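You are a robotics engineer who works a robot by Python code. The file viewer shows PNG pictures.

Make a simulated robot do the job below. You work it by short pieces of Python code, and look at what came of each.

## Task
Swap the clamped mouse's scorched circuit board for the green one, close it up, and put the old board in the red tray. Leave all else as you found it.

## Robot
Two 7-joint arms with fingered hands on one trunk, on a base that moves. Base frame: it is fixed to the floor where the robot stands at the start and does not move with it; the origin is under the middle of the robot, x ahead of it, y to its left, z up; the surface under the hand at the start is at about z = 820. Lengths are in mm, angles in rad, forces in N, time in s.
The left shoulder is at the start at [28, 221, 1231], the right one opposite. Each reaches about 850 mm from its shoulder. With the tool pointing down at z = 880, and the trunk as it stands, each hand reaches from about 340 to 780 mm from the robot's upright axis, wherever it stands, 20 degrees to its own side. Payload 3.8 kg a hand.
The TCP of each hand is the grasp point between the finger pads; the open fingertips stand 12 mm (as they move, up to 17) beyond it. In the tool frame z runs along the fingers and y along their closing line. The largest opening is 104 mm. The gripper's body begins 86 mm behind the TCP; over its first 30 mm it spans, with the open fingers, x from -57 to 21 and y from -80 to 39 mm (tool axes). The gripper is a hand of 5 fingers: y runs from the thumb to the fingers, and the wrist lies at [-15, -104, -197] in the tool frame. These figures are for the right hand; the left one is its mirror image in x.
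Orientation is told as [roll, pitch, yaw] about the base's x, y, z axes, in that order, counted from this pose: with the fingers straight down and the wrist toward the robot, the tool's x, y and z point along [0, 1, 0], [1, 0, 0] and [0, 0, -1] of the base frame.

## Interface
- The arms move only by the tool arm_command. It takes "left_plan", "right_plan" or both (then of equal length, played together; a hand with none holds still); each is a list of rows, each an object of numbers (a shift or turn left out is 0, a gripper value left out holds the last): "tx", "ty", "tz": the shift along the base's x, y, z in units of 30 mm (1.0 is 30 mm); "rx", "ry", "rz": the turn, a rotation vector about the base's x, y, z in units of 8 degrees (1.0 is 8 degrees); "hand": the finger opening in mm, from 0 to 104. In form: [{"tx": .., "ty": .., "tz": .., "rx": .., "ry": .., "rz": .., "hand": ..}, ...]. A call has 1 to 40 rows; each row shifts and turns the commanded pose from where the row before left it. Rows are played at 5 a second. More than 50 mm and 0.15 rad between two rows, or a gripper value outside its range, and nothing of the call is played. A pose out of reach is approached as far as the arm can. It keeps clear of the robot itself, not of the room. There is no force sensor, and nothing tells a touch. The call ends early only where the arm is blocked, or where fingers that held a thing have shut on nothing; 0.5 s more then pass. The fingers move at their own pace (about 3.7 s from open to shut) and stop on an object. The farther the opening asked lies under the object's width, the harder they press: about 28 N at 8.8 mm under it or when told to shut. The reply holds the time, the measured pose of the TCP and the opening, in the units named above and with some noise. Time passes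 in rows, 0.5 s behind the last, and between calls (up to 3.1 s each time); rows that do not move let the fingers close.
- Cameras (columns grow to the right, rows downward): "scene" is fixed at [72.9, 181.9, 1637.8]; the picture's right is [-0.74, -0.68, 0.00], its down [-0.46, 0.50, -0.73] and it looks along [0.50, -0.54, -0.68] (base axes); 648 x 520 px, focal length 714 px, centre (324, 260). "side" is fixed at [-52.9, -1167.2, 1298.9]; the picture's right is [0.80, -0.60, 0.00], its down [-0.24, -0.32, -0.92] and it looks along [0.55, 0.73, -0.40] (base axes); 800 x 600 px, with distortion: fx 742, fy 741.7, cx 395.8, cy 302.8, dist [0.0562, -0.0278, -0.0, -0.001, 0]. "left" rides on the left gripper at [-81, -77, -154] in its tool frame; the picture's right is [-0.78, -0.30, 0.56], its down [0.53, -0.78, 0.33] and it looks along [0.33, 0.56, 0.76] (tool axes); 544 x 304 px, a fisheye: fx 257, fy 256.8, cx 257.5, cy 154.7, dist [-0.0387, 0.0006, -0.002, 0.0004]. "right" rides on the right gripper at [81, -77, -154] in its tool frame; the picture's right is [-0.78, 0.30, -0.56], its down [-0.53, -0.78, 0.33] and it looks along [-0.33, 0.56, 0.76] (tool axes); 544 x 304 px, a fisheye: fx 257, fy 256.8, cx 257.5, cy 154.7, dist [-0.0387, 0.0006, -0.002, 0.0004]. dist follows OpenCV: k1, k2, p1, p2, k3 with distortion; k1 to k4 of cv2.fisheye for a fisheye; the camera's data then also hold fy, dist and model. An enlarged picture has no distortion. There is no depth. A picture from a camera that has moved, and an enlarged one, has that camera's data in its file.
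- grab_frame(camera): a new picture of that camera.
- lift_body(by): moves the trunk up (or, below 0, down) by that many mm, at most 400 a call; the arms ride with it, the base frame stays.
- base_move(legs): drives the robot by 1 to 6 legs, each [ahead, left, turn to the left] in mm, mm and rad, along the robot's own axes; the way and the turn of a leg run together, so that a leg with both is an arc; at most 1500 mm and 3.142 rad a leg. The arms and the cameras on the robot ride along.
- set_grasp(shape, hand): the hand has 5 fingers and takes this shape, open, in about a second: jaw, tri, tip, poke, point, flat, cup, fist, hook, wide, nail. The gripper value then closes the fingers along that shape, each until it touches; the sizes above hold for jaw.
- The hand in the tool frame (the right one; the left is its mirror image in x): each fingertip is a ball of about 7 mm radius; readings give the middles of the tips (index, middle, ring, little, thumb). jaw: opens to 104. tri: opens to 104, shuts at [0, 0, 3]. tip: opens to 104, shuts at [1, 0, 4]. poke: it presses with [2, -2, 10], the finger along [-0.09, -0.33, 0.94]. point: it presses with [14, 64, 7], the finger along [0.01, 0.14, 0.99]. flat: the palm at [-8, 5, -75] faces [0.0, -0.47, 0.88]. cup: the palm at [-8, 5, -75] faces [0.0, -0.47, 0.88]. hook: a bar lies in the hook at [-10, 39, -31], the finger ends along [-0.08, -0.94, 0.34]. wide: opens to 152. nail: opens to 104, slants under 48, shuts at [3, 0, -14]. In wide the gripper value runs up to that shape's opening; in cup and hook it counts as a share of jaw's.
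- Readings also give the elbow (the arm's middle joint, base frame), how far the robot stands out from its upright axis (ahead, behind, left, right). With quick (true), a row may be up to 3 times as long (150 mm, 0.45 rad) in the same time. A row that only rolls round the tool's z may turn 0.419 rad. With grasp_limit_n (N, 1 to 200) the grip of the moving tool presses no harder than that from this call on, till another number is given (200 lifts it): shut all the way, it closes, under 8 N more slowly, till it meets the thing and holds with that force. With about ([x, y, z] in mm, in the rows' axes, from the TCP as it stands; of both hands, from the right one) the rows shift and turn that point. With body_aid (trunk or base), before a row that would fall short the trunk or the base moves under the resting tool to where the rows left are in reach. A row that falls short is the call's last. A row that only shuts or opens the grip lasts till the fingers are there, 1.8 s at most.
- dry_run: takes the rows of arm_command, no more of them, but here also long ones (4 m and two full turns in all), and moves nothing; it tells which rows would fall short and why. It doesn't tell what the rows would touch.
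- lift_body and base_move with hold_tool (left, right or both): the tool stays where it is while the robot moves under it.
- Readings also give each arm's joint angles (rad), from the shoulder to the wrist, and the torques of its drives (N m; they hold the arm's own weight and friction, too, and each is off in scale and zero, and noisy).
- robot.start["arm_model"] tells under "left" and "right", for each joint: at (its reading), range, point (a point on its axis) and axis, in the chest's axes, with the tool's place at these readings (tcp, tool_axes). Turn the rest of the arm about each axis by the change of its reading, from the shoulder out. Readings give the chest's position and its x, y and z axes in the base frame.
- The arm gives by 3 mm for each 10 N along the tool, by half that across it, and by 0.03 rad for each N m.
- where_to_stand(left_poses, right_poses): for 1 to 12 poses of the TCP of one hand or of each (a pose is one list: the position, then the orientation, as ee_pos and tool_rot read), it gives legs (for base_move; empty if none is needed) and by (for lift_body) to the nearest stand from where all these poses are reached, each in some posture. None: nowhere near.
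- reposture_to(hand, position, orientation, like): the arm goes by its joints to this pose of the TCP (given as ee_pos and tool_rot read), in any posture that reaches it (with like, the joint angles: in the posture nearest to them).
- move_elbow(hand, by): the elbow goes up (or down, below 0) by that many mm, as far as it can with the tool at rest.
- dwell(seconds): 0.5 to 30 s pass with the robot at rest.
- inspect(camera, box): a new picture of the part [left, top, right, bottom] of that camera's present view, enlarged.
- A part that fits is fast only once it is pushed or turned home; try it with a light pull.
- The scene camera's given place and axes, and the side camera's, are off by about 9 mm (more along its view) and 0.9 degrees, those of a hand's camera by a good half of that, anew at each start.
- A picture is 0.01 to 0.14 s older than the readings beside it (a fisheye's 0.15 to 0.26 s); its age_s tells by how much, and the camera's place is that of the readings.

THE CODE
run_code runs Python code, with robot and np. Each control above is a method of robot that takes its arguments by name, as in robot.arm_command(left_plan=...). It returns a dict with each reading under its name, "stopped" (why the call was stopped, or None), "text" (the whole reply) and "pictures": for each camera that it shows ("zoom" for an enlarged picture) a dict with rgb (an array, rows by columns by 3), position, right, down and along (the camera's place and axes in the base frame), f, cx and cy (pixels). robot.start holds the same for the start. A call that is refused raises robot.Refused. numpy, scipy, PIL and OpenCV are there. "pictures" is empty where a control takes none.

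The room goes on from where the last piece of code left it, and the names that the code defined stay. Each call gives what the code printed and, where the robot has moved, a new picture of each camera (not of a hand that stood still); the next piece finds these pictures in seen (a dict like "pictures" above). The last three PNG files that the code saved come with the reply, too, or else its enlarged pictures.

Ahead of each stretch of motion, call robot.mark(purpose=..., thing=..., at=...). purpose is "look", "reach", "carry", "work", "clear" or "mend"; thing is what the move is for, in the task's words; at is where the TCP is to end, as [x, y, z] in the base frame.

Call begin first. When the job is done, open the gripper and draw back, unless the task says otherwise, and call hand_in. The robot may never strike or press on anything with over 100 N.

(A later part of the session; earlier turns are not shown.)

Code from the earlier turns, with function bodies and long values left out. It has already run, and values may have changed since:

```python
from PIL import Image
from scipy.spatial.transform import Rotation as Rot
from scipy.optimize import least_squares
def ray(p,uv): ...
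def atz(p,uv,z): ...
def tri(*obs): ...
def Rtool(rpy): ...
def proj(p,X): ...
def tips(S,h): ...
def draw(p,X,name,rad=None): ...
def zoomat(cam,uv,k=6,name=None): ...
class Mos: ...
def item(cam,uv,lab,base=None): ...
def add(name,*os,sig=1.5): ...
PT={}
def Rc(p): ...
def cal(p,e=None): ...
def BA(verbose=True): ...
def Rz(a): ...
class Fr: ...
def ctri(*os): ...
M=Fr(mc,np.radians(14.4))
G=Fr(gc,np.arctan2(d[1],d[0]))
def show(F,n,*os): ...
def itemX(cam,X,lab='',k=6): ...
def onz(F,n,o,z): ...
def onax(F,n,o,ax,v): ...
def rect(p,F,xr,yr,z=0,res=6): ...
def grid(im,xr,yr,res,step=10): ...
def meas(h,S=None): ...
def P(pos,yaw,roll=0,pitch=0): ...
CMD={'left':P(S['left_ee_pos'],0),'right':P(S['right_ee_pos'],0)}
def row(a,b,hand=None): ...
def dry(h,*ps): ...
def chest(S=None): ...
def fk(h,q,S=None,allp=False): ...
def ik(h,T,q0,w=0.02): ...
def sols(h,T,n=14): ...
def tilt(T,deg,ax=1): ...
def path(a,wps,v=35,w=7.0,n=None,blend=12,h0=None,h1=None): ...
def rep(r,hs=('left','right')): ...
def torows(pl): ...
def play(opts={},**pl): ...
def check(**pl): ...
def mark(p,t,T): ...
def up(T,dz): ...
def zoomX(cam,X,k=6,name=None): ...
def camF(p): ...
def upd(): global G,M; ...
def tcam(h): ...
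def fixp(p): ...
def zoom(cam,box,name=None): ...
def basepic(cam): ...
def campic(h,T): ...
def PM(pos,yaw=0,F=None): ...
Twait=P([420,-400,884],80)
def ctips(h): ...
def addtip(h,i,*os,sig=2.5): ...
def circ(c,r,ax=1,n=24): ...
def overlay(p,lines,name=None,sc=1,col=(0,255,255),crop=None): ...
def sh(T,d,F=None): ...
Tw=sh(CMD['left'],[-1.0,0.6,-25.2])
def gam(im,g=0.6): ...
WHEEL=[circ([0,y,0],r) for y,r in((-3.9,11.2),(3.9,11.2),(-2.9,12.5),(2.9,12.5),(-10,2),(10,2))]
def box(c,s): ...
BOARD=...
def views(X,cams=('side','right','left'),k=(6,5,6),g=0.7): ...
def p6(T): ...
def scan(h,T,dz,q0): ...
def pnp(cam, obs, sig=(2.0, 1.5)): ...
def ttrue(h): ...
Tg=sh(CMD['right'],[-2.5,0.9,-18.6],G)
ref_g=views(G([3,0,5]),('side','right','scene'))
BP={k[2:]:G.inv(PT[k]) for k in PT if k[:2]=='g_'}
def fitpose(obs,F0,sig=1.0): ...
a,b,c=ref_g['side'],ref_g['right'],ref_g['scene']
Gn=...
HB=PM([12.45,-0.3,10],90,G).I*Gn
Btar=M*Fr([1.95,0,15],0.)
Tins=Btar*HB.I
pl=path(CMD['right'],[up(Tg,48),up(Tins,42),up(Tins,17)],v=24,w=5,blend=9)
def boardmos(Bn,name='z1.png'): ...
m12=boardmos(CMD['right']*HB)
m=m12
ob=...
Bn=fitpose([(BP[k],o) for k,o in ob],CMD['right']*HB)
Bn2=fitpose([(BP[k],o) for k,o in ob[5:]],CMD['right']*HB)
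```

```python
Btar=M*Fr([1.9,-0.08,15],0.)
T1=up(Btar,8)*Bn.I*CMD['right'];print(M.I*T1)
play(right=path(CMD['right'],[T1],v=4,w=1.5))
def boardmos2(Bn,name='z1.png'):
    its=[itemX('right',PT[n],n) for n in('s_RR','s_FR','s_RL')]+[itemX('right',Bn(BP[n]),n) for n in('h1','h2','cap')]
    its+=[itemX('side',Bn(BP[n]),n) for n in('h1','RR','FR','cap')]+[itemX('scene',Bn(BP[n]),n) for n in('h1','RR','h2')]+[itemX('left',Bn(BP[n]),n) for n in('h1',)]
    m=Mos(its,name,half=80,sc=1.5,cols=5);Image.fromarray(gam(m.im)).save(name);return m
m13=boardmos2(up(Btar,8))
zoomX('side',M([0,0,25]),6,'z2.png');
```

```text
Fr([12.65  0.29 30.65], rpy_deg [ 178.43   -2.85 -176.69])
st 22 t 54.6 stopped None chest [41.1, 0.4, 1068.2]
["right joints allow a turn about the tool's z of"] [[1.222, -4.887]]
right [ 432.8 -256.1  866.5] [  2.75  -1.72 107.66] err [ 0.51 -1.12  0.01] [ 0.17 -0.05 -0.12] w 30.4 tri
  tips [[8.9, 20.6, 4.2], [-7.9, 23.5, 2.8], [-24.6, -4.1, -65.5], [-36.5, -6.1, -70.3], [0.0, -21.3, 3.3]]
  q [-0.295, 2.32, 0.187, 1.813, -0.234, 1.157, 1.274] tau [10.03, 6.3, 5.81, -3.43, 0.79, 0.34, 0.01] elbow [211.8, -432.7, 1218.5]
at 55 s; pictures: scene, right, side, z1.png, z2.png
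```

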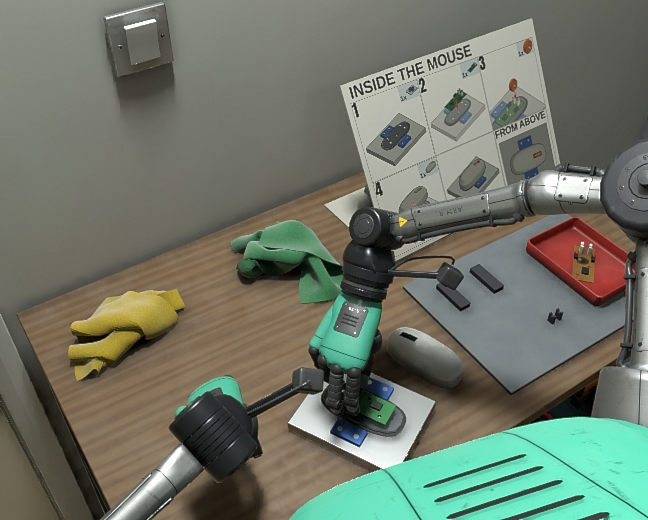

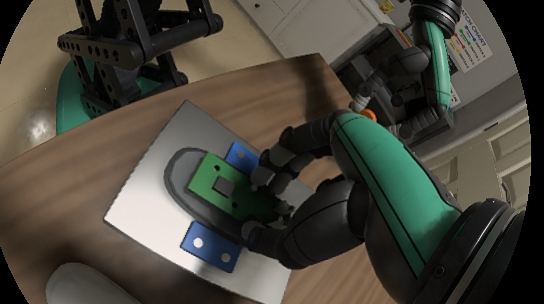

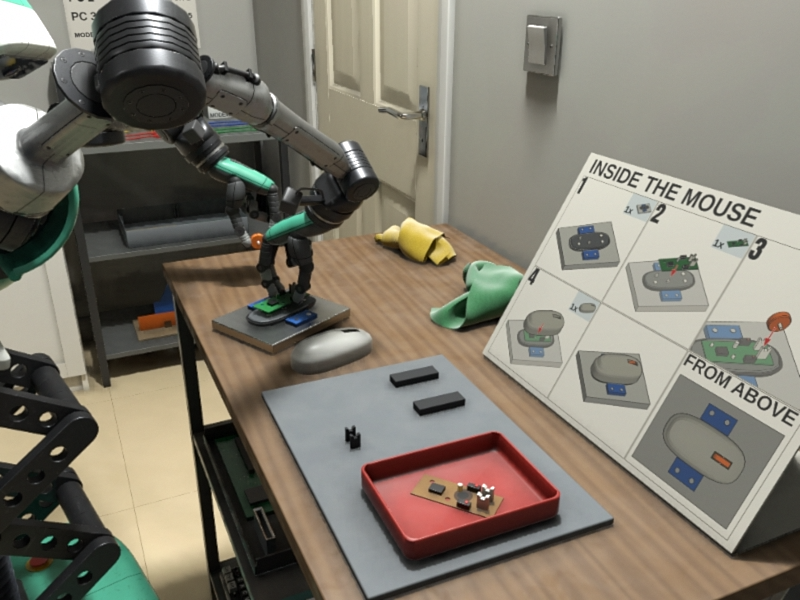

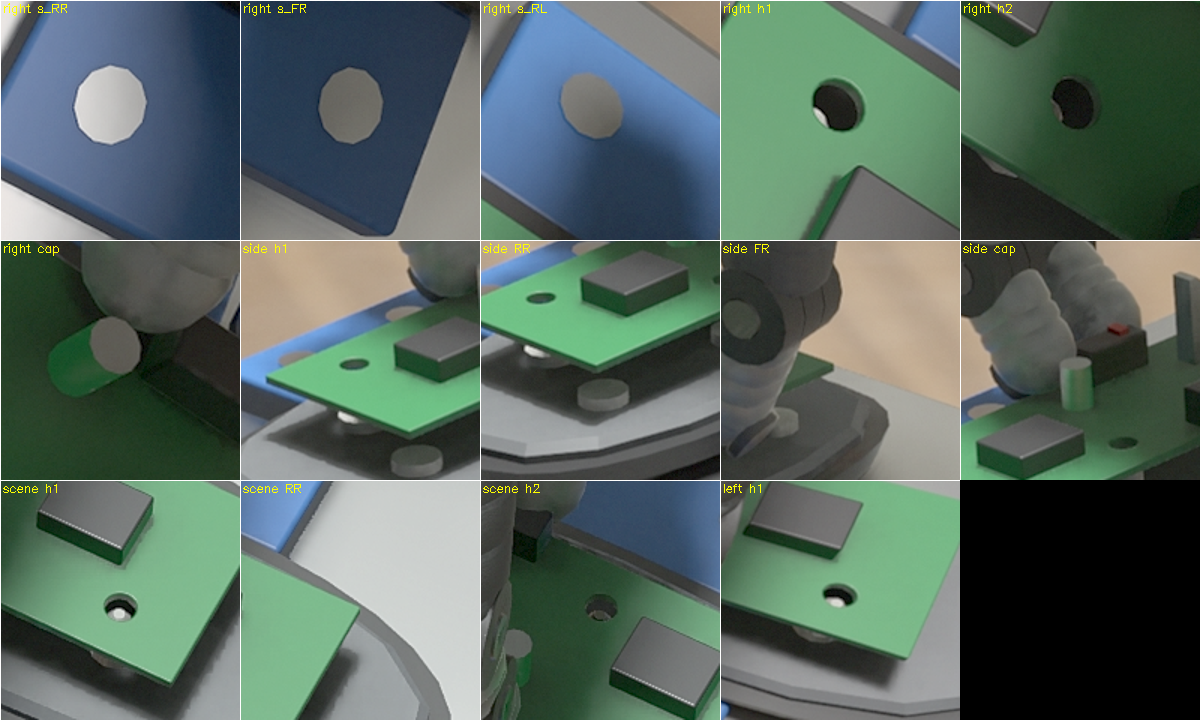

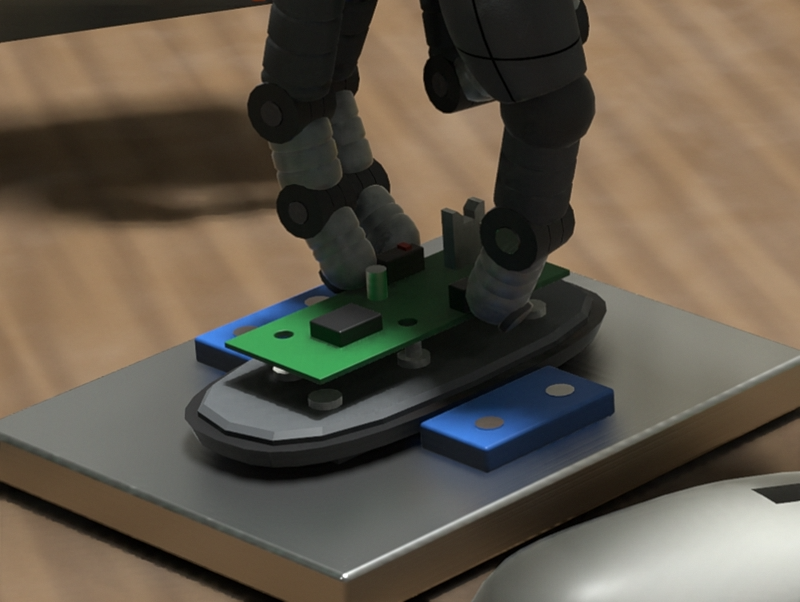

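```python
m=m13
pnp('right',[(PT['s_RR'],m(110,105)),(PT['s_FR'],m(350.5,105)),(PT['s_RL'],m(591.5,105.5))])
ob=[('h1',m(838.5,105)),('h2',m(1077,102.5)),('cap',m(115.5,345)),
('RL',m(266,378)),('RR',m(411,432)),('FR',m(834,366)),('cap',m(1075.5,362)),('redL',m(1118,326.5)),('h1',m(354.5,364)),('h2',m(1123,442.5)),
('h1',m(120.5,607.5)),('RL',m(172,683)),('RR',m(361,610)),('h2',m(601,607.5))]
Bn=fitpose([(BP[k],o) for k,o in ob],up(Btar,8));print(M.I*Bn)
d=[]
for k,p in(('h1','pin1'),('h2','pin2')): d.append(M.inv(PT[p])-M.inv(Bn(BP[k])));print(d[-1])
d=np.mean(d,0);dz=15-(M.I*Bn).o[2]
if np.abs(d[:2]).max()<1.2:
    Tins=sh(CMD['right'],[d[0],d[1],dz-0.3])
    mark('carry','green circuit board',Tins)
    play(right=path(CMD['right'],[sh(CMD['right'],[d[0],d[1],-1.5]),Tins],v=2,blend=0))
    views(M([0,0,18]),('side','right','scene'))
```

```text
pnp right 22 [-0.43 -0.26 -0.98  0.92  1.28 -0.12] res [ 0.11 -0.25  0.25  0.34 -0.33 -0.02]
res [6.08 6.63 6.29 2.57 0.61 2.67 1.18 1.5  1.7  1.97 1.89 2.77 2.98 2.13] sd [0.14 0.16 0.14 0.46 0.25 0.26]
Fr([ 1.91  0.69 22.24], rpy_deg [ 0.64 -0.22  0.09])
[ 0.01 -0.81 -2.58]
[-0.05 -0.71 -2.45]
st 23 t 56.1 stopped None chest [41.1, 0.6, 1068.3]
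["right joints allow a turn about the tool's z of"] [[1.222, -4.887]]
right [ 435.1 -257.6  857.8] [  2.75  -1.72 107.66] err [ 2.63 -1.88 -1.15] [ 0.17 -0.05 -0.12] w 30.4 tri
  tips [[9.1, 20.7, 2.4], [-7.9, 23.5, 2.8], [-24.6, -4.1, -65.5], [-36.5, -6.1, -70.3], [0.0, -21.3, 3.3]]
  q [-0.316, 2.316, 0.187, 1.81, -0.237, 1.145, 1.264] tau [9.12, 5.89, 4.82, -2.81, 0.53, 0.09, -0.05] elbow [215.0, -430.0, 1213.7]
at 56 s; pictures: scene, right, side, z1.png, z2.png, z3.png
```

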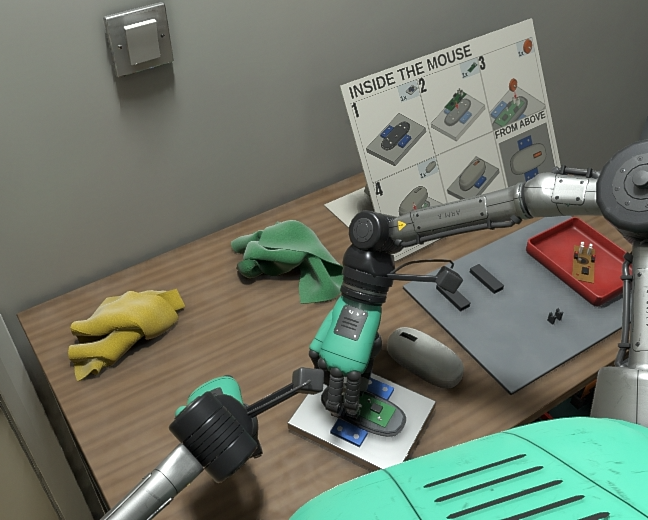

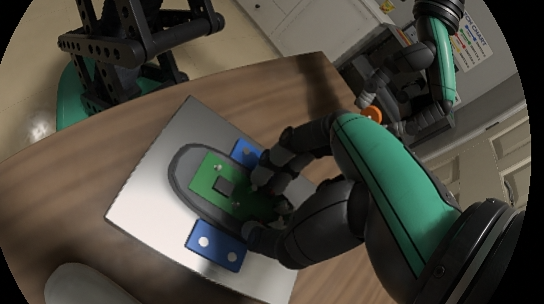

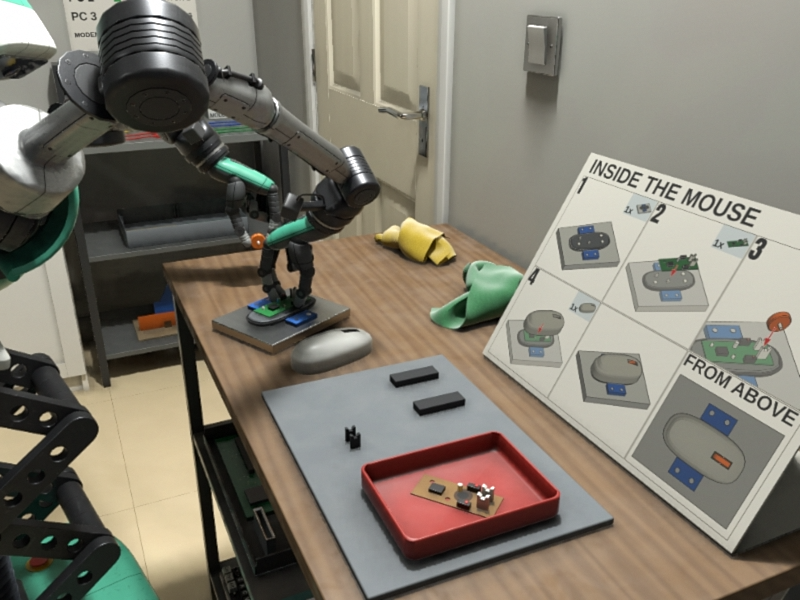

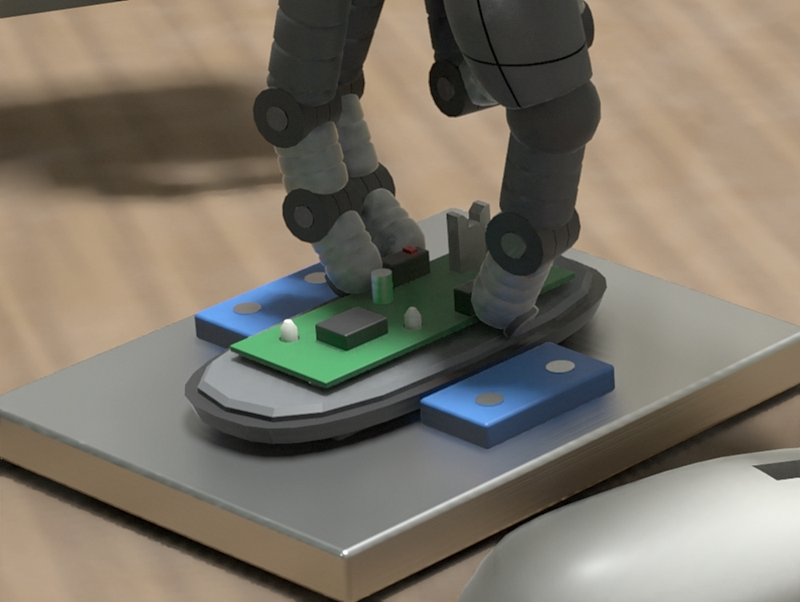

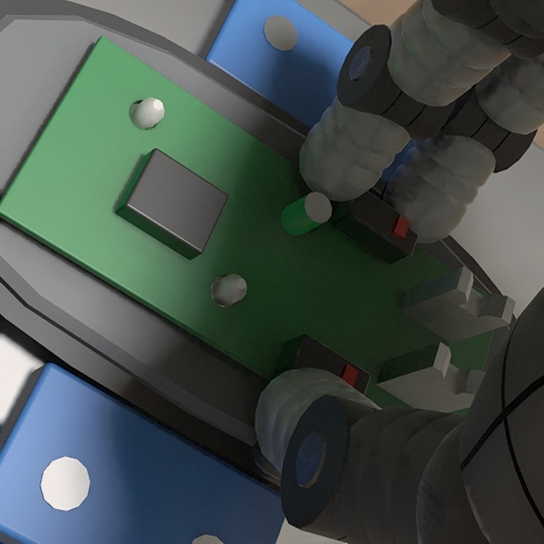

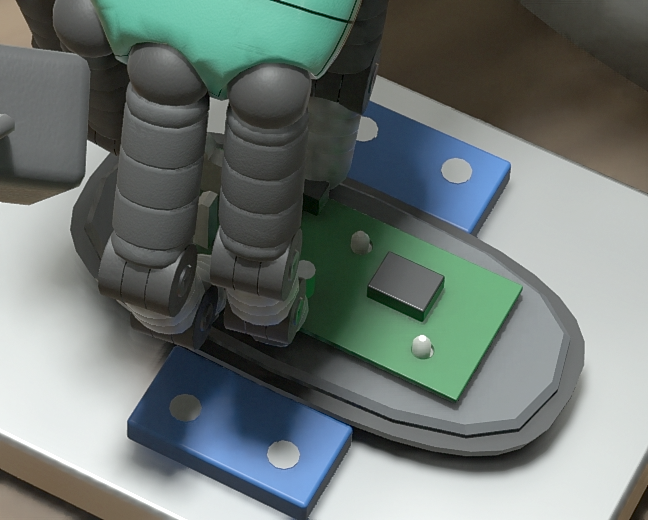

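```python
a=zoomX('side',M([0,0,18]),6);c=zoomX('scene',M([0,0,18]),6)
Bn=fitpose([(BP['RL'],(a,(230,346))),(BP['RR'],(a,(325,383))),(BP['FR'],(a,(575,273))),(BP['cap'],(a,(381.5,272))),(BP['redL'],(a,(410,248.5))),(BP['RL'],(c,(457,400))),(BP['RR'],(c,(523,288)))],Btar);print(M.I*Bn)
if abs((M.I*Bn).o[2]-15)<0.7:
    mark('clear','green circuit board',Twait)
    pl=[(CMD['right'],44)]+path(CMD['right'],[up(CMD['right'],38),P([422,-380,896],86),Twait],v=22,w=5,blend=6)
    pl=[(T,g if i<6 else 72) for i,(T,g) in enumerate(pl)]
    print(np.array([M.inv(T.o) for T,_ in pl]))
    if check(right=pl): play(right=pl)
    vb=views(M([5,0,18]),('side','right','scene'))
```

```text
res [0.13 0.79 0.33 0.78 0.38 0.96 1.02] sd [0.13 0.18 0.14 0.47 0.22 0.24]
Fr([ 1.49 -0.4  15.23], rpy_deg [ 0.28 -0.17 -0.25])
[[  12.63   -0.47   23.11]
 [  12.63   -0.47   29.94]
 [  12.63   -0.47   43.59]
 [  10.39   -6.86   60.61]
 [   3.61  -26.16   60.9 ]
 [  -3.18  -45.48   60.75]
 [  -9.97  -64.8    60.59]
 [ -16.76  -84.12   60.44]
 [ -23.55 -103.44   60.28]
 [ -30.21 -122.15   57.28]
 [ -33.88 -132.12   51.27]
 [ -35.68 -137.     48.16]]
12 rows: every row is in reach
st 24 t 59.7 stopped None chest [41.1, 0.4, 1068.2]
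["right joints allow a turn about the tool's z of"] [[1.222, -5.061]]
right [ 421.3 -400.8  882.1] [ 0.06 -0.11 79.98] err [ 1.3 -0.8 -1.9] [ 0.12  0.04 -0.02] w 69.0 tri
  tips [[8.7, 42.7, 3.8], [-7.6, 42.4, 4.2], [-25.7, -7.2, -55.7], [-36.5, -7.4, -62.5], [0.5, -43.7, 2.6]]
  q [0.19, 2.159, -0.354, 1.756, -0.284, 1.133, 1.386] tau [6.53, 11.18, 6.36, -2.88, 0.62, 0.02, 0.04] elbow [115.5, -468.3, 1209.0]
at 60 s; pictures: scene, right, side, z1.png, z2.png, z3.png
```

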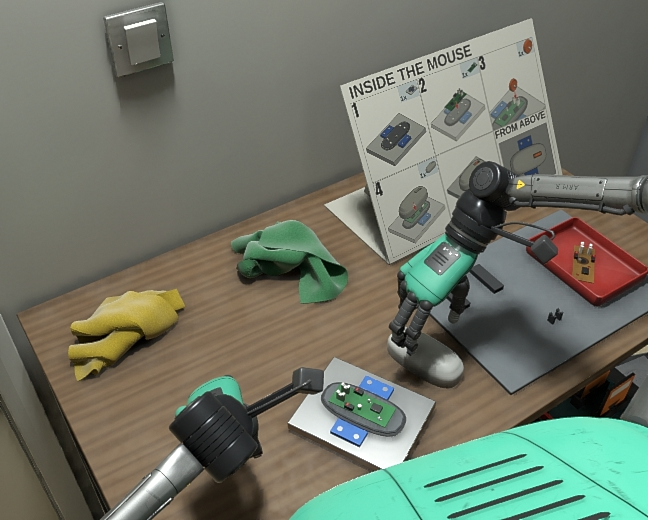

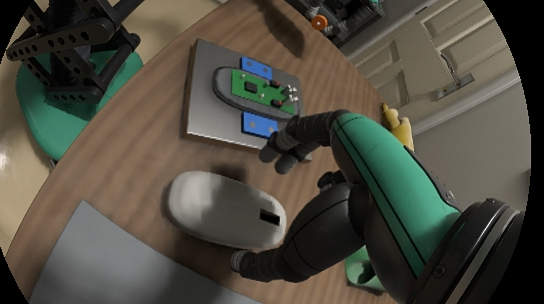

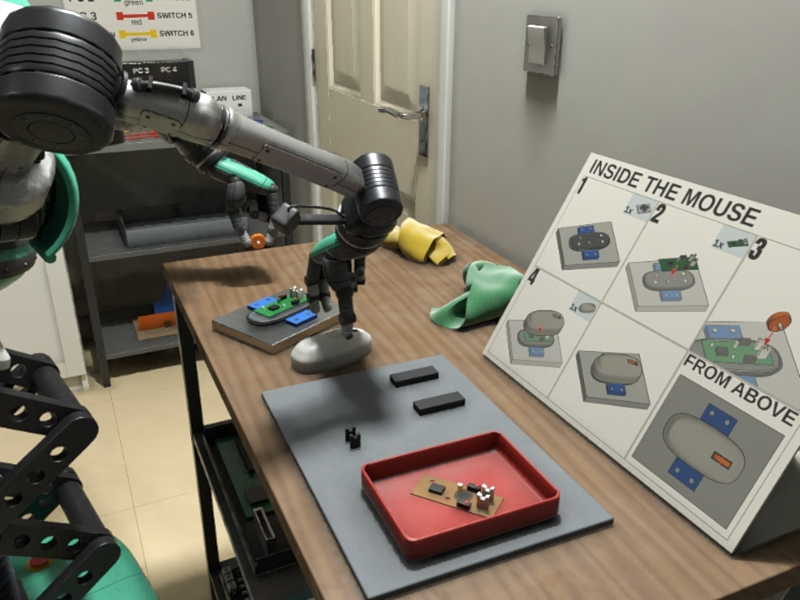

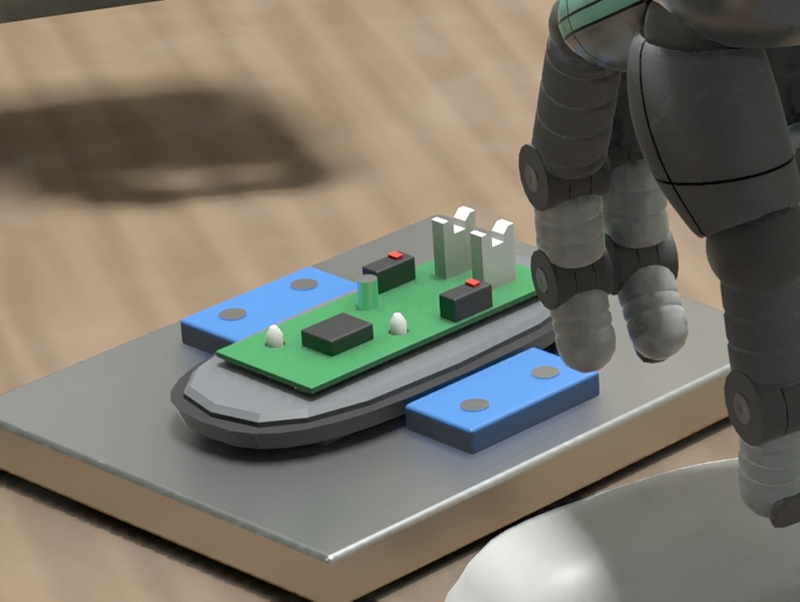

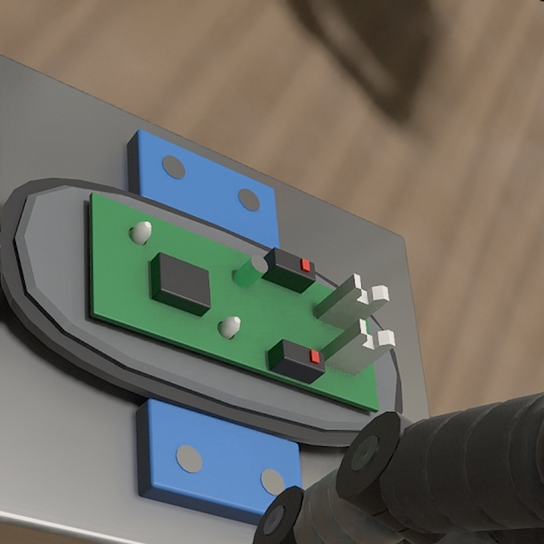

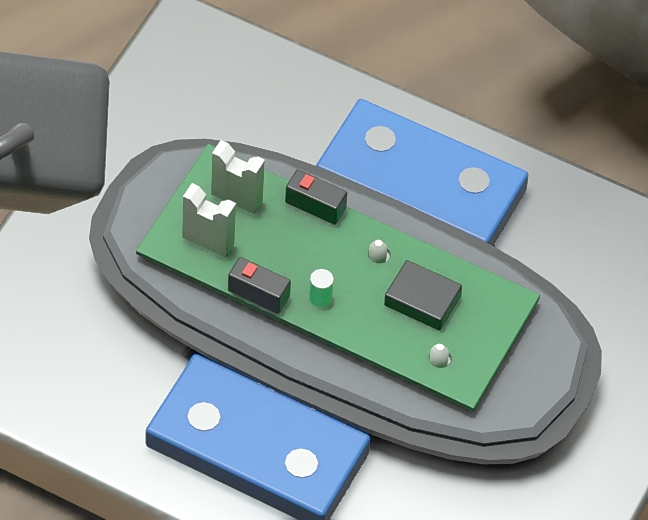

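```python
a,b,c=vb['side'],vb['right'],vb['scene']
pnp('right',[(PT['s_RR'],(b,(189,458.5))),(PT['s_RL'],(b,(173.5,166.5))),(PT['s_FL'],(b,(248.5,199.5))),(PT['pin1'],(b,(147,225))),(PT['pin2'],(b,(236.5,320.5)))])
Bs=fitpose([(BP['RL'],(a,(216,352))),(BP['RR'],(a,(310,390))),(BP['cap'],(a,(367,278.5))),(BP['redL'],(a,(395.5,254.5))),(BP['redR'],(a,(473,282))),
(BP['RL'],(c,(474,408))),(BP['RR'],(c,(540,296))),(BP['FL'],(c,(136,252))),(BP['FR'],(c,(208,145))),(BP['cap'],(c,(321.5,279))),(BP['redL'],(c,(249.3,269.5))),(BP['redR'],(c,(307.3,181.3))),
(BP['RL'],(b,(92,192))),(BP['RR'],(b,(91,313))),(BP['FR'],(b,(378,408))),(BP['redL'],(b,(306,264))),(BP['redR'],(b,(315,356)))],Btar);print(M.I*Bs)
Wtar=Bs*Fr([29.05,0,13.85],0.);print(M.I*Wtar)
Tw2=Wtar*(Tw.I*Fr(M([30.3,0,28.8]),M.R)).I;print(M.I*Tw2,M.I*Tw)
mark('carry',"mouse's wheel",Tw2)
pl=path(CMD['left'],[up(Tw2,38),up(Tw2,21)],v=22,w=5,blend=6)
if check(left=pl+[(up(Tw2,-1),None)]): play(left=pl)
vw=views(Wtar([0,0,12]),('side','right','left'),(6,6,6))
```

```text
pnp right 24 [ 1.51 -0.13 -1.42  0.98 -1.13 -0.73] res [ 0.23  0.32 -0.69  0.03 -0.31 -0.68  0.48  0.63  0.21 -0.5 ]
res [0.6  0.51 1.23 1.07 0.9  0.88 0.48 0.86 0.98 0.19 0.24 0.6  0.56 2.05 1.33 1.4  1.04] sd [0.07 0.08 0.09 0.32 0.16 0.13]
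Fr([ 1.61 -0.22 15.15], rpy_deg [ 0.6  -0.13 -0.07])
Fr([30.62 -0.4  29.06], rpy_deg [ 0.6  -0.13 -0.07])
Fr([30.49  1.07 31.75], rpy_deg [179.87  13.4   89.87]) Fr([30.17  1.49 31.47], rpy_deg [180.    14.    89.97])
11 rows: every row is in reach
st 25 t 62.0 stopped None chest [43.3, 0.2, 1064.6]
["left joints allow a turn about the tool's z of"] [[1.571, -0.349]]
left [ 450.2 -250.9  887. ] [-13.24  -0.17  14.55] err [ 0.84 -1.16 -1.59] [ 0.17 -0.    0.1 ] w 17.1 tip
  tips [[-1.2, 15.2, 5.6], [8.4, -1.9, -58.1], [24.6, -3.9, -66.5], [36.5, -5.0, -71.0], [-1.1, -18.4, 3.0]]
  q [1.913, -0.288, -1.574, 1.433, -2.164, 1.625, -1.105] tau [11.82, 1.19, 8.03, 0.11, -1.09, 0.14, 0.22] elbow [352.7, 109.8, 1079.7]
at 62 s; pictures: scene, left, side, z1.png, z2.png, z3.png
```

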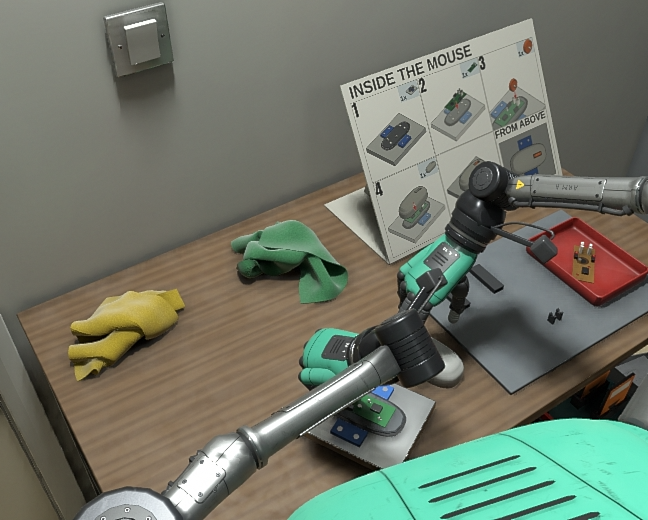

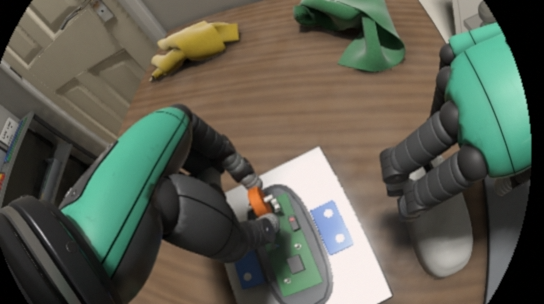

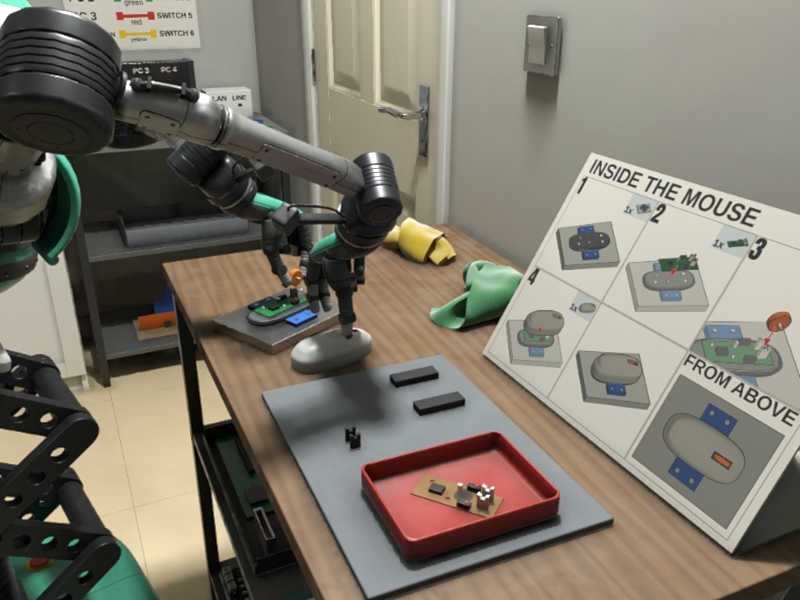

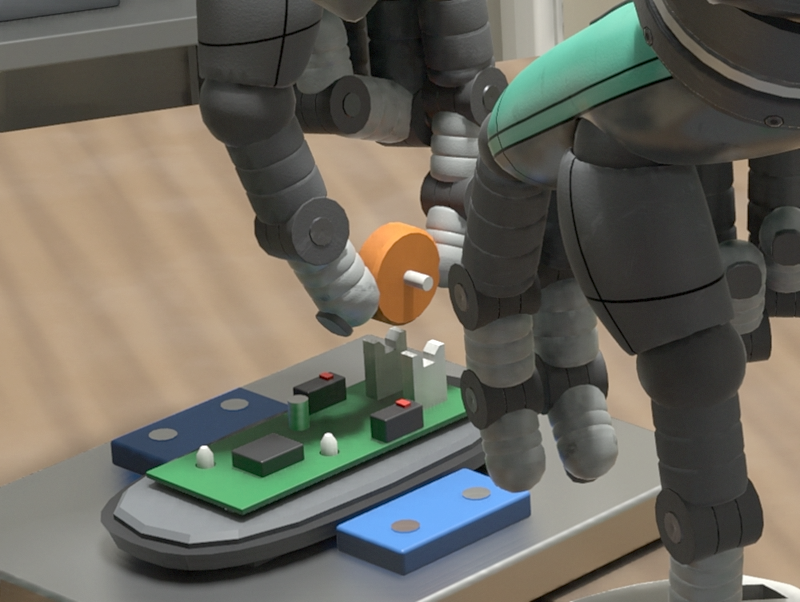

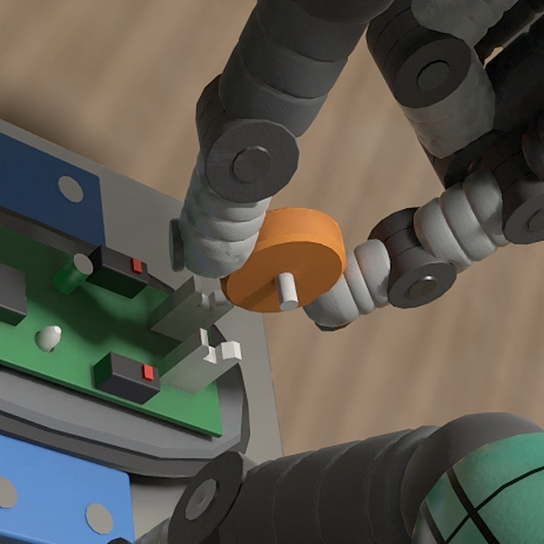

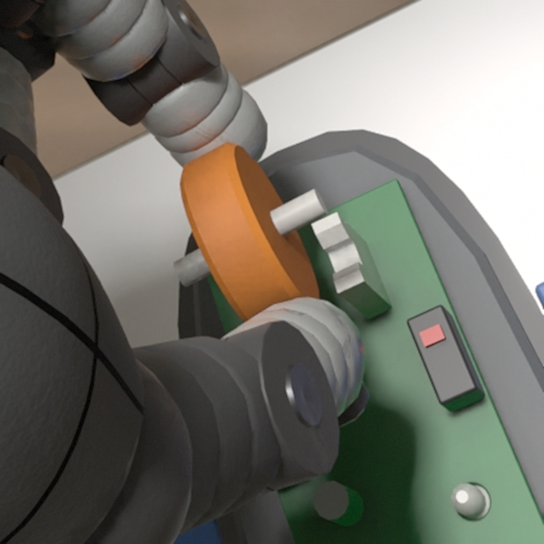

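```python
its=[itemX('left',PT[n],n) for n in('s_RR','s_FR','s_RL','pin1','pin2')]+[itemX('right',PT[n],n) for n in('s_RR','s_FR','s_RL','s_FL','pin2')]
m14=Mos(its,'z1.png',half=60,sc=2,cols=5);Image.fromarray(gam(m14.im)).save('z1.png')
m15=Mos([itemX(c,Wtar([0,0,16])) for c in('left','right','side')],'z2.png',half=110,sc=2,cols=3);Image.fromarray(gam(m15.im)).save('z2.png')
```

```text
at 62 s; pictures: z1.png, z2.png
```

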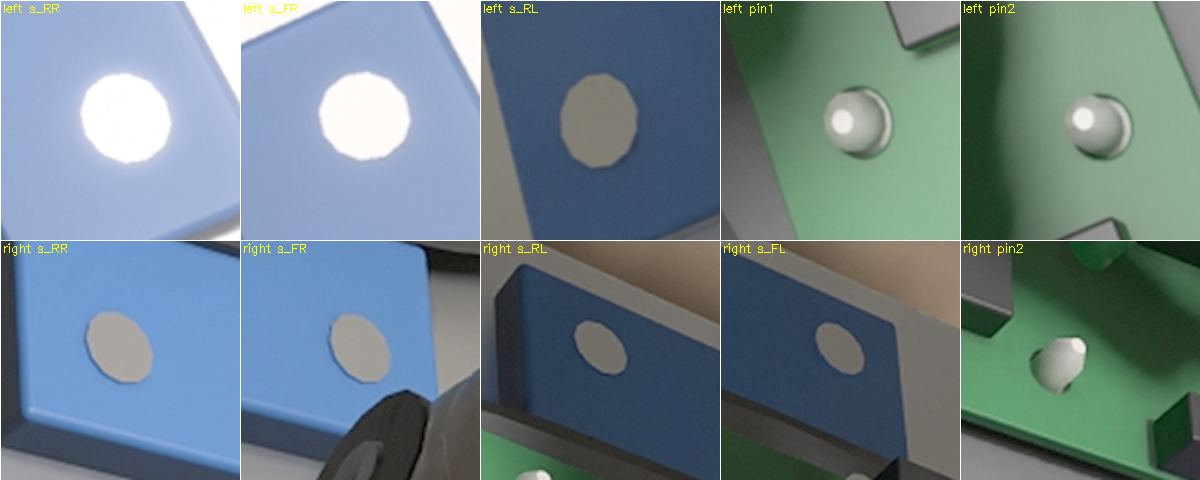

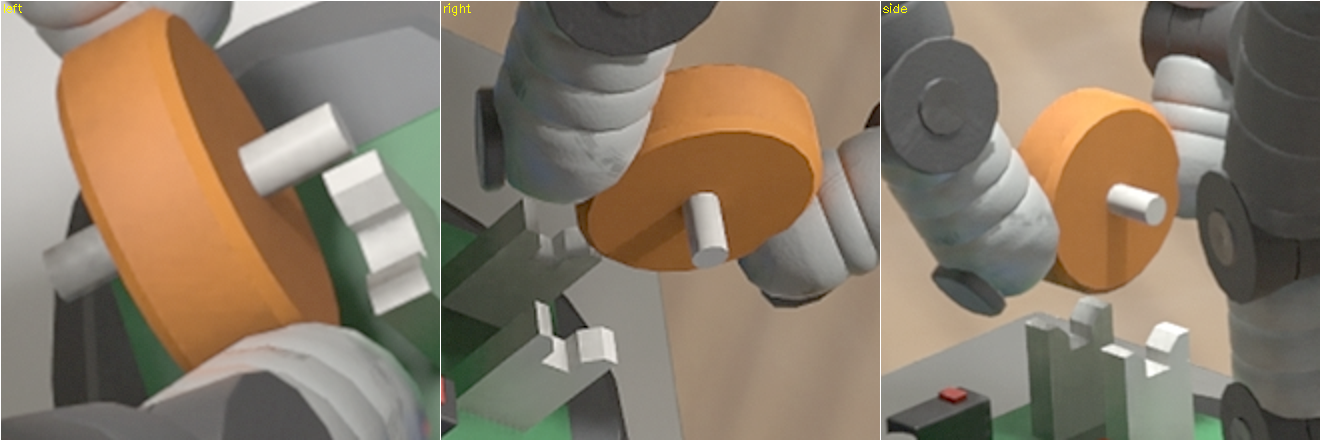

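```python
m=m14
pnp('left',[(PT['s_RR'],m(126,118)),(PT['s_FR'],m(364.5,116)),(PT['s_RL'],m(599,121)),(PT['pin1'],m(842,122)),(PT['pin2'],m(1083,118))])
pnp('right',[(PT['s_RR'],m(119.5,347)),(PT['s_FR'],m(361,348)),(PT['s_RL'],m(601,347.5)),(PT['s_FL'],m(840,348)),(PT['pin2'],m(1078,346.5))])
m=m15
show(Bs,'axle R end',m(343,127),m(710,257),m(1155,209))
show(Bs,'axle R root',m(254,168),m(701,199),m(1118,197))
show(Bs,'fork R front outer top',m(376,149),m(617,359),m(1189,331))
show(Bs,'fork R rear outer top',m(430,291),m(539,332),m(1119,357))
Wn=fitpose([([0,-10,0],m(343,127)),([0,-10,0],m(710,257)),([0,-10,0],m(1155,209)),([0,-4,0],m(254,168)),([0,-4,0],m(701,199)),([0,-4,0],m(1118,197)),([0,10,0],m(56,279))],up(Wtar,21));print(Bs.I*Wn)
print(Bs.inv(Wn([[0,-10,0],[0,10,0]])))
ims=[]
for p,_,_ in m.items:
    q=dict(p);q['rgb']=gam(p['rgb']);ims.append(overlay(q,[Wn(L) for L in WHEEL]+[Bs(L) for L in BOARD[-12:]],sc=2,crop=(Wtar([0,0,16]),220)))
Image.fromarray(np.hstack(ims)).save('z1.png')
```

```text
pnp left 25 [0.27 0.1  0.09 0.04 0.72 1.32] res [-0.25 -0.01  0.09 -0.24  0.1  -0.2  -0.08 -0.13  0.13  0.63]
pnp right 25 [-0.98 -0.15  0.1   0.11  0.85  0.92] res [ 0.1   0.07 -0.43 -0.01 -0.26  0.17  0.05  0.25  0.53 -0.38]
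axle R end [ 28.62 -10.41  35.07] [0.3  0.72 0.64]
axle R root [28.5  -3.86 35.15] [0.51 1.   0.79]
fork R front outer top [34.43 -8.94 15.83] [0.15 0.33 0.21]
fork R rear outer top [23.14 -8.83 15.91] [0.24 0.16 0.38]
res [3.57 2.5  3.5  2.31 3.27 6.17 1.99] sd [    0.49     0.25     1.26  6392.19 94733.35  8184.69]
Fr([27.44 -0.51 36.94], rpy_deg [ 9.85 -0.37  7.69])
[[ 28.77 -10.27  35.23]
 [ 26.11   9.25  38.65]]
at 62 s; pictures: z1.png
```

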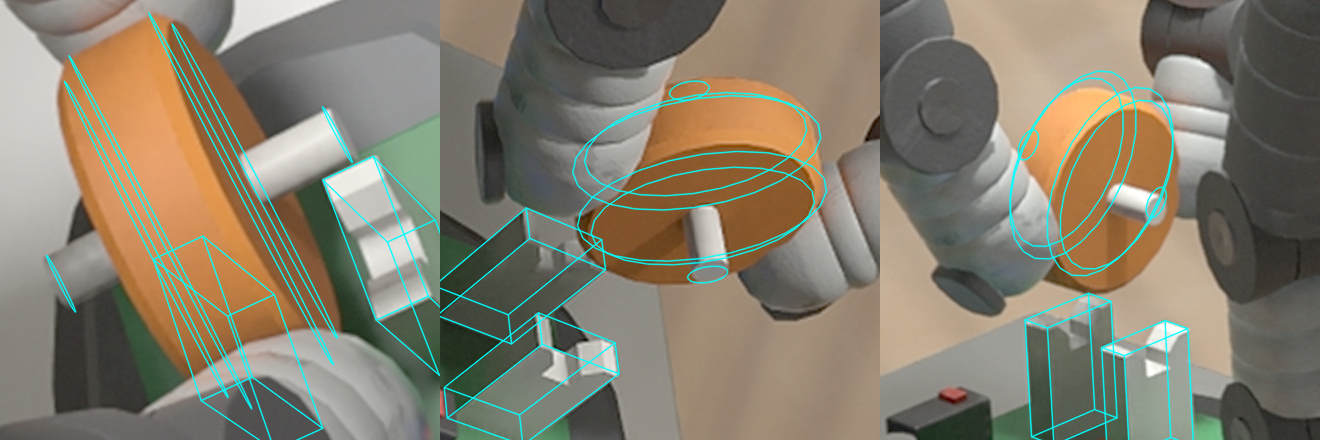

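```python
def fitwheel(axR,root,axL,edge,F0):
    def mk(x): return F0*Fr(x[:3],Rot.from_rotvec(np.radians([x[3],0,x[4]])).as_matrix())
    cc=lambda os:[(cal(p),np.array(uv)) for p,uv in os]
    axR,root,axL,edge=map(cc,(axR,root,axL,edge))
    def f(x):
        F=mk(x);L,w,rf=x[5:];r=[]
        for os,y,s in((axR,-L,1),(root,-w,1.5),(axL,L,1.5)):
            for p,uv in os: r+=list((proj(p,F([0,y,0]))[0]-uv)/s)
        C=F(circ([0,-w,0],rf,1,120))
        for p,uv in edge:
            q=proj(p,C);a=q[:-1];d=q[1:]-a;t=np.clip(((uv-a)*d).sum(1)/(d*d).sum(1),0,1);r.append(np.linalg.norm(a+d*t[:,None]-uv,axis=1).min())
        return np.r_[r,(L-10.5)/.5,(w-3.9)/.3,(rf-11.2)/.3]
    s=least_squares(f,[0,0,0,0,0,10.5,3.9,11.2],loss='soft_l1',f_scale=1.5);print(s.x[5:],s.fun,np.sqrt(np.diag(np.linalg.pinv(s.jac.T@s.jac))));return mk(s.x),s.x[5:]
edge=[m(*u) for u in[(167,60),(175,95),(192,135),(215,182),(250,240),(275,285),(587,215),(814,180),(805,155),(780,138),(740,131),(700,134),(660,148),(1145,110),(1110,119),(1080,155),(1062,205),(1060,245)]]
Wn,dm=fitwheel([m(343,127),m(710,257),m(1155,209)],[m(254,168),m(701,199),m(1118,197)],[m(56,279)],edge,up(Wtar,21));print(Bs.I*Wn)
L_,w_,rf_=dm
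WHEEL=[circ([0,y,0],r) for y,r in((-w_,rf_),(w_,rf_),(-w_+1,12.5),(w_-1,12.5),(-L_,2),(L_,2))]
ims=[]
for p,_,_ in m.items:
    q=dict(p);q['rgb']=gam(p['rgb']);ims.append(overlay(q,[Wn(L) for L in WHEEL],sc=2,crop=(Wtar([0,0,16]),220)))
Image.fromarray(np.hstack(ims)).save('z1.png')
```

```text
[10.61  4.08 11.45] [-0.89 -0.23  0.02  1.7   0.6  -5.15 -0.41  2.02 -0.71  2.79 -0.24 -3.01  0.31  0.08  0.43  0.82  0.25  0.17  1.42  0.48  0.67  0.91  1.45  1.36  0.96  1.11
  0.21  4.71  7.64  7.6   4.64  0.21  0.22  0.6   0.85] [0.16 0.13 0.24 0.81 0.54 0.12 0.19 0.15]
Fr([27.96 -0.15 35.59], rpy_deg [-1.71  0.04  2.48])
at 62 s; pictures: z1.png
```

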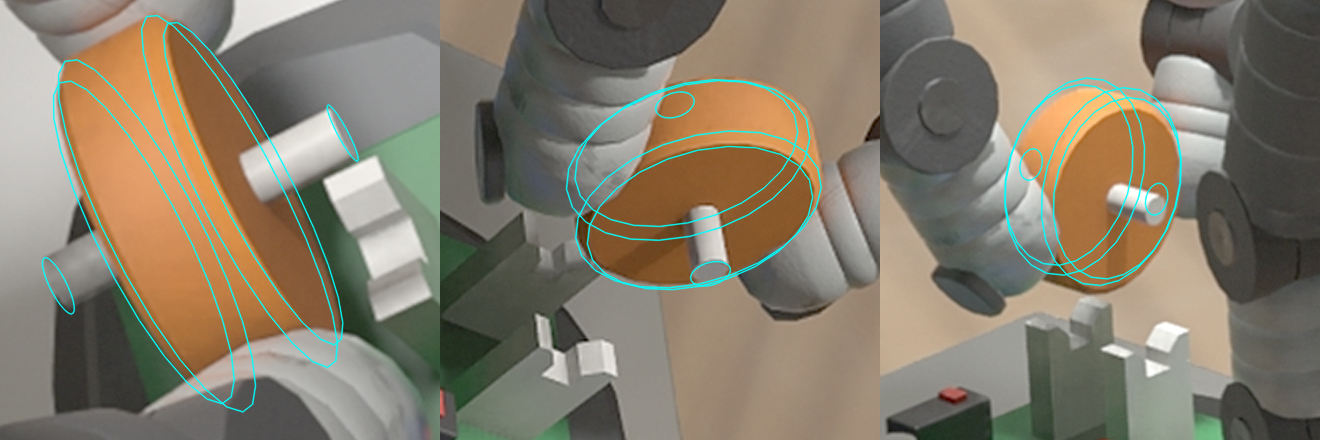

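```python
rep(robot.dwell(seconds=0.5),['left'])
def wheelmos(z):
    its=[itemX('left',PT[n],n) for n in('s_RR','s_FR','s_RL','pin1','pin2')]+[itemX('right',PT[n],n) for n in('s_RR','s_FR','s_RL','s_FL','pin2')]
    a=Mos(its,'z1.png',half=60,sc=2,cols=5);Image.fromarray(gam(a.im)).save('z1.png')
    b=Mos([itemX(c,Wtar([0,0,z])) for c in('left','right','side')],'z2.png',half=110,sc=2,cols=3);Image.fromarray(gam(b.im)).save('z2.png')
    return a,b
m14,m15=wheelmos(16)
```

```text
st 26 t 62.5 stopped None chest [43.4, 0.1, 1064.6]
left [ 450.2 -251.   887.1] [-13.24  -0.17  14.55] err [ 0.84 -1.26 -1.49] [ 0.17 -0.    0.1 ] w 17.1 tip
  tips [[-1.2, 15.2, 5.6], [8.4, -1.9, -58.1], [24.6, -3.9, -66.5], [36.5, -5.0, -71.0], [-1.1, -18.4, 3.0]]
  q [1.913, -0.286, -1.574, 1.433, -2.164, 1.625, -1.105] tau [12.98, 1.74, 8.17, 0.25, -0.98, 0.2, 0.13] elbow [352.7, 109.8, 1079.7]
at 63 s; pictures: scene, side, z1.png, z2.png
```

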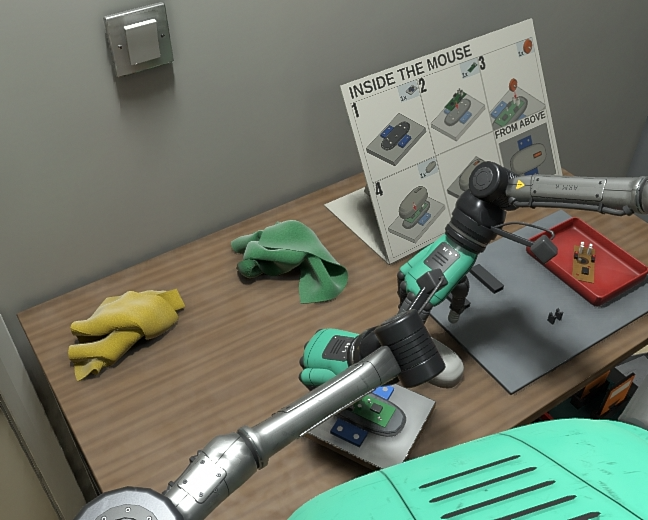

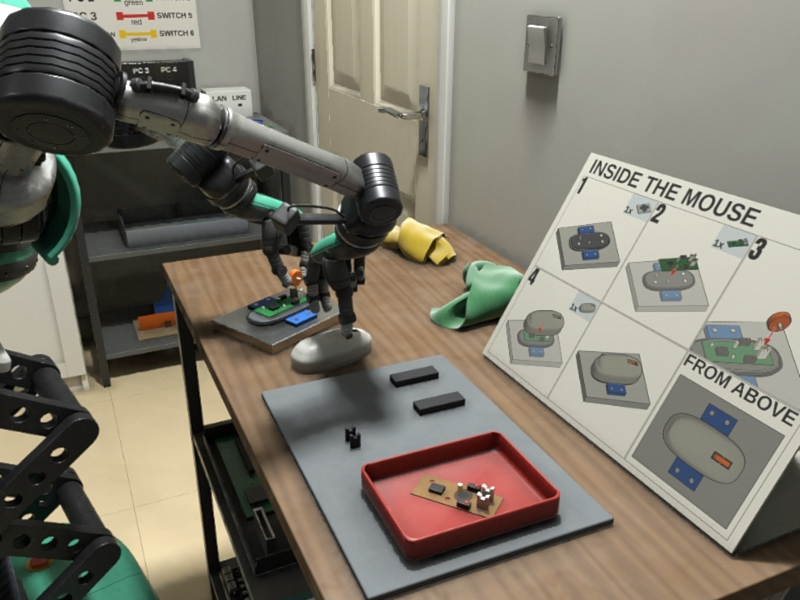

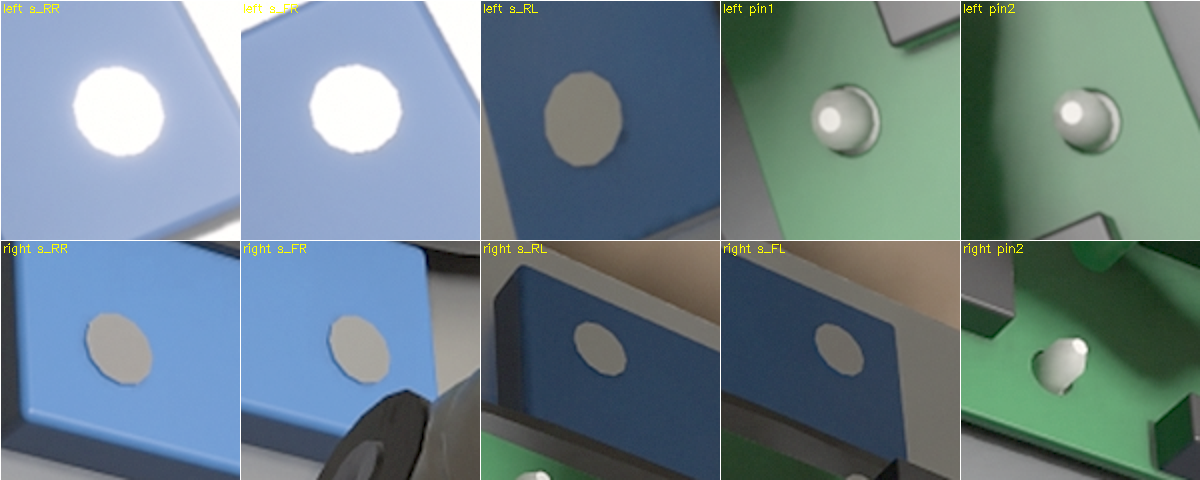

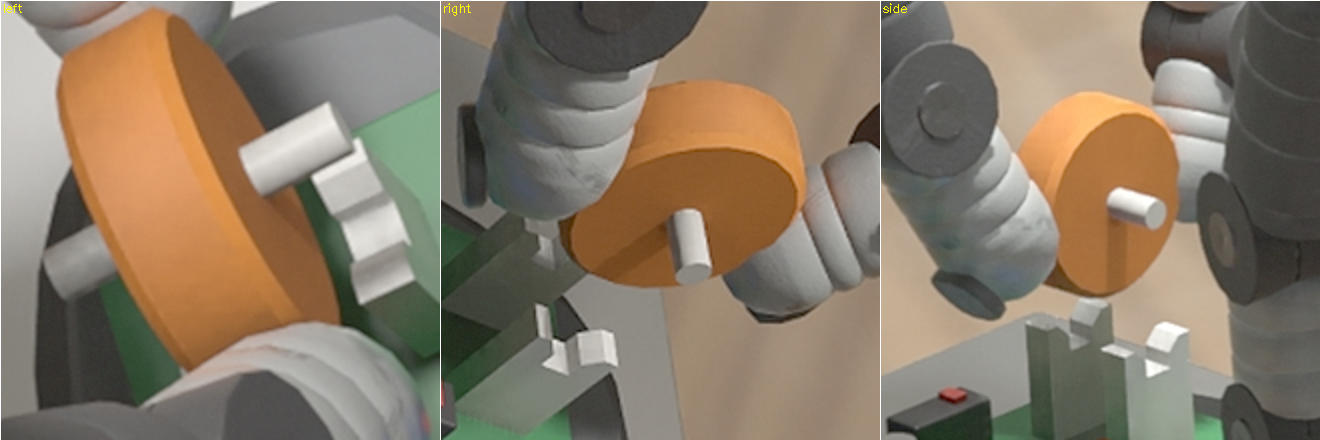

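```python
m=m14
pnp('left',[(PT['s_RR'],m(119,111.5)),(PT['s_FR'],m(356,109)),(PT['s_RL'],m(583.5,119)),(PT['pin1'],m(829.5,119)),(PT['pin2'],m(1072,112))])
pnp('right',[(PT['s_RR'],m(119,349)),(PT['s_FR'],m(360.5,350)),(PT['s_RL'],m(600.5,349)),(PT['s_FL'],m(840,349.5)),(PT['pin2'],m(1079.5,347.5))])
m=m15
show(Bs,'axle R end',m(343,127),m(694,273),m(1155,213))
show(Bs,'axle R root',m(254,168),m(685,215),m(1118,201))
edge=[m(*u) for u in[(167,60),(175,95),(192,135),(215,182),(250,240),(275,285),(571,231),(798,196),(789,171),(764,154),(724,147),(684,150),(644,164),(1145,113),(1110,123),(1080,159),(1062,209),(1060,249)]]
Wn,dm=fitwheel([m(343,127),m(694,273),m(1155,213)],[m(254,168),m(685,215),m(1118,201)],[m(56,279)],edge,up(Wtar,21));print(Bs.I*Wn)
ims=[]
for p,_,_ in m.items:
    q=dict(p);q['rgb']=gam(p['rgb']);ims.append(overlay(q,[Wn(L) for L in WHEEL]+[Bs(L) for L in BOARD[-6:]],sc=2,crop=(Wtar([0,0,16]),220)))
Image.fromarray(np.hstack(ims)).save('z1.png')
```

```text
pnp left 26 [ 0.25  0.55 -0.29  1.1   1.87  3.05] res [-0.27  0.02  0.01 -0.21  0.42 -0.4   0.01  0.12 -0.1   0.53]
pnp right 26 [-0.77 -0.27 -0.1   0.16  0.7   1.06] res [ 0.1  -0.   -0.36 -0.09 -0.22  0.08 -0.12  0.18  0.57 -0.08]
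axle R end [ 27.66 -11.23  34.27] [0.1  0.16 0.09]
axle R root [27.52 -4.73 34.36] [0.31 0.42 0.12]
[10.59  4.09 11.29] [-1.11 -0.62  1.21  0.39  0.71  0.61 -0.46  1.75  0.09  1.88 -0.1   0.86  0.22 -0.07  0.17  1.05  0.5   0.11  1.06  0.94  1.95  0.18  0.25  0.21  0.02  0.39
  0.24  1.68  1.92  4.22  3.6   1.32  0.17  0.62  0.31] [0.14 0.13 0.2  0.82 0.54 0.12 0.19 0.14]
Fr([27.52 -0.54 33.74], rpy_deg [-1.83  0.04  2.49])
at 63 s; pictures: z1.png
```

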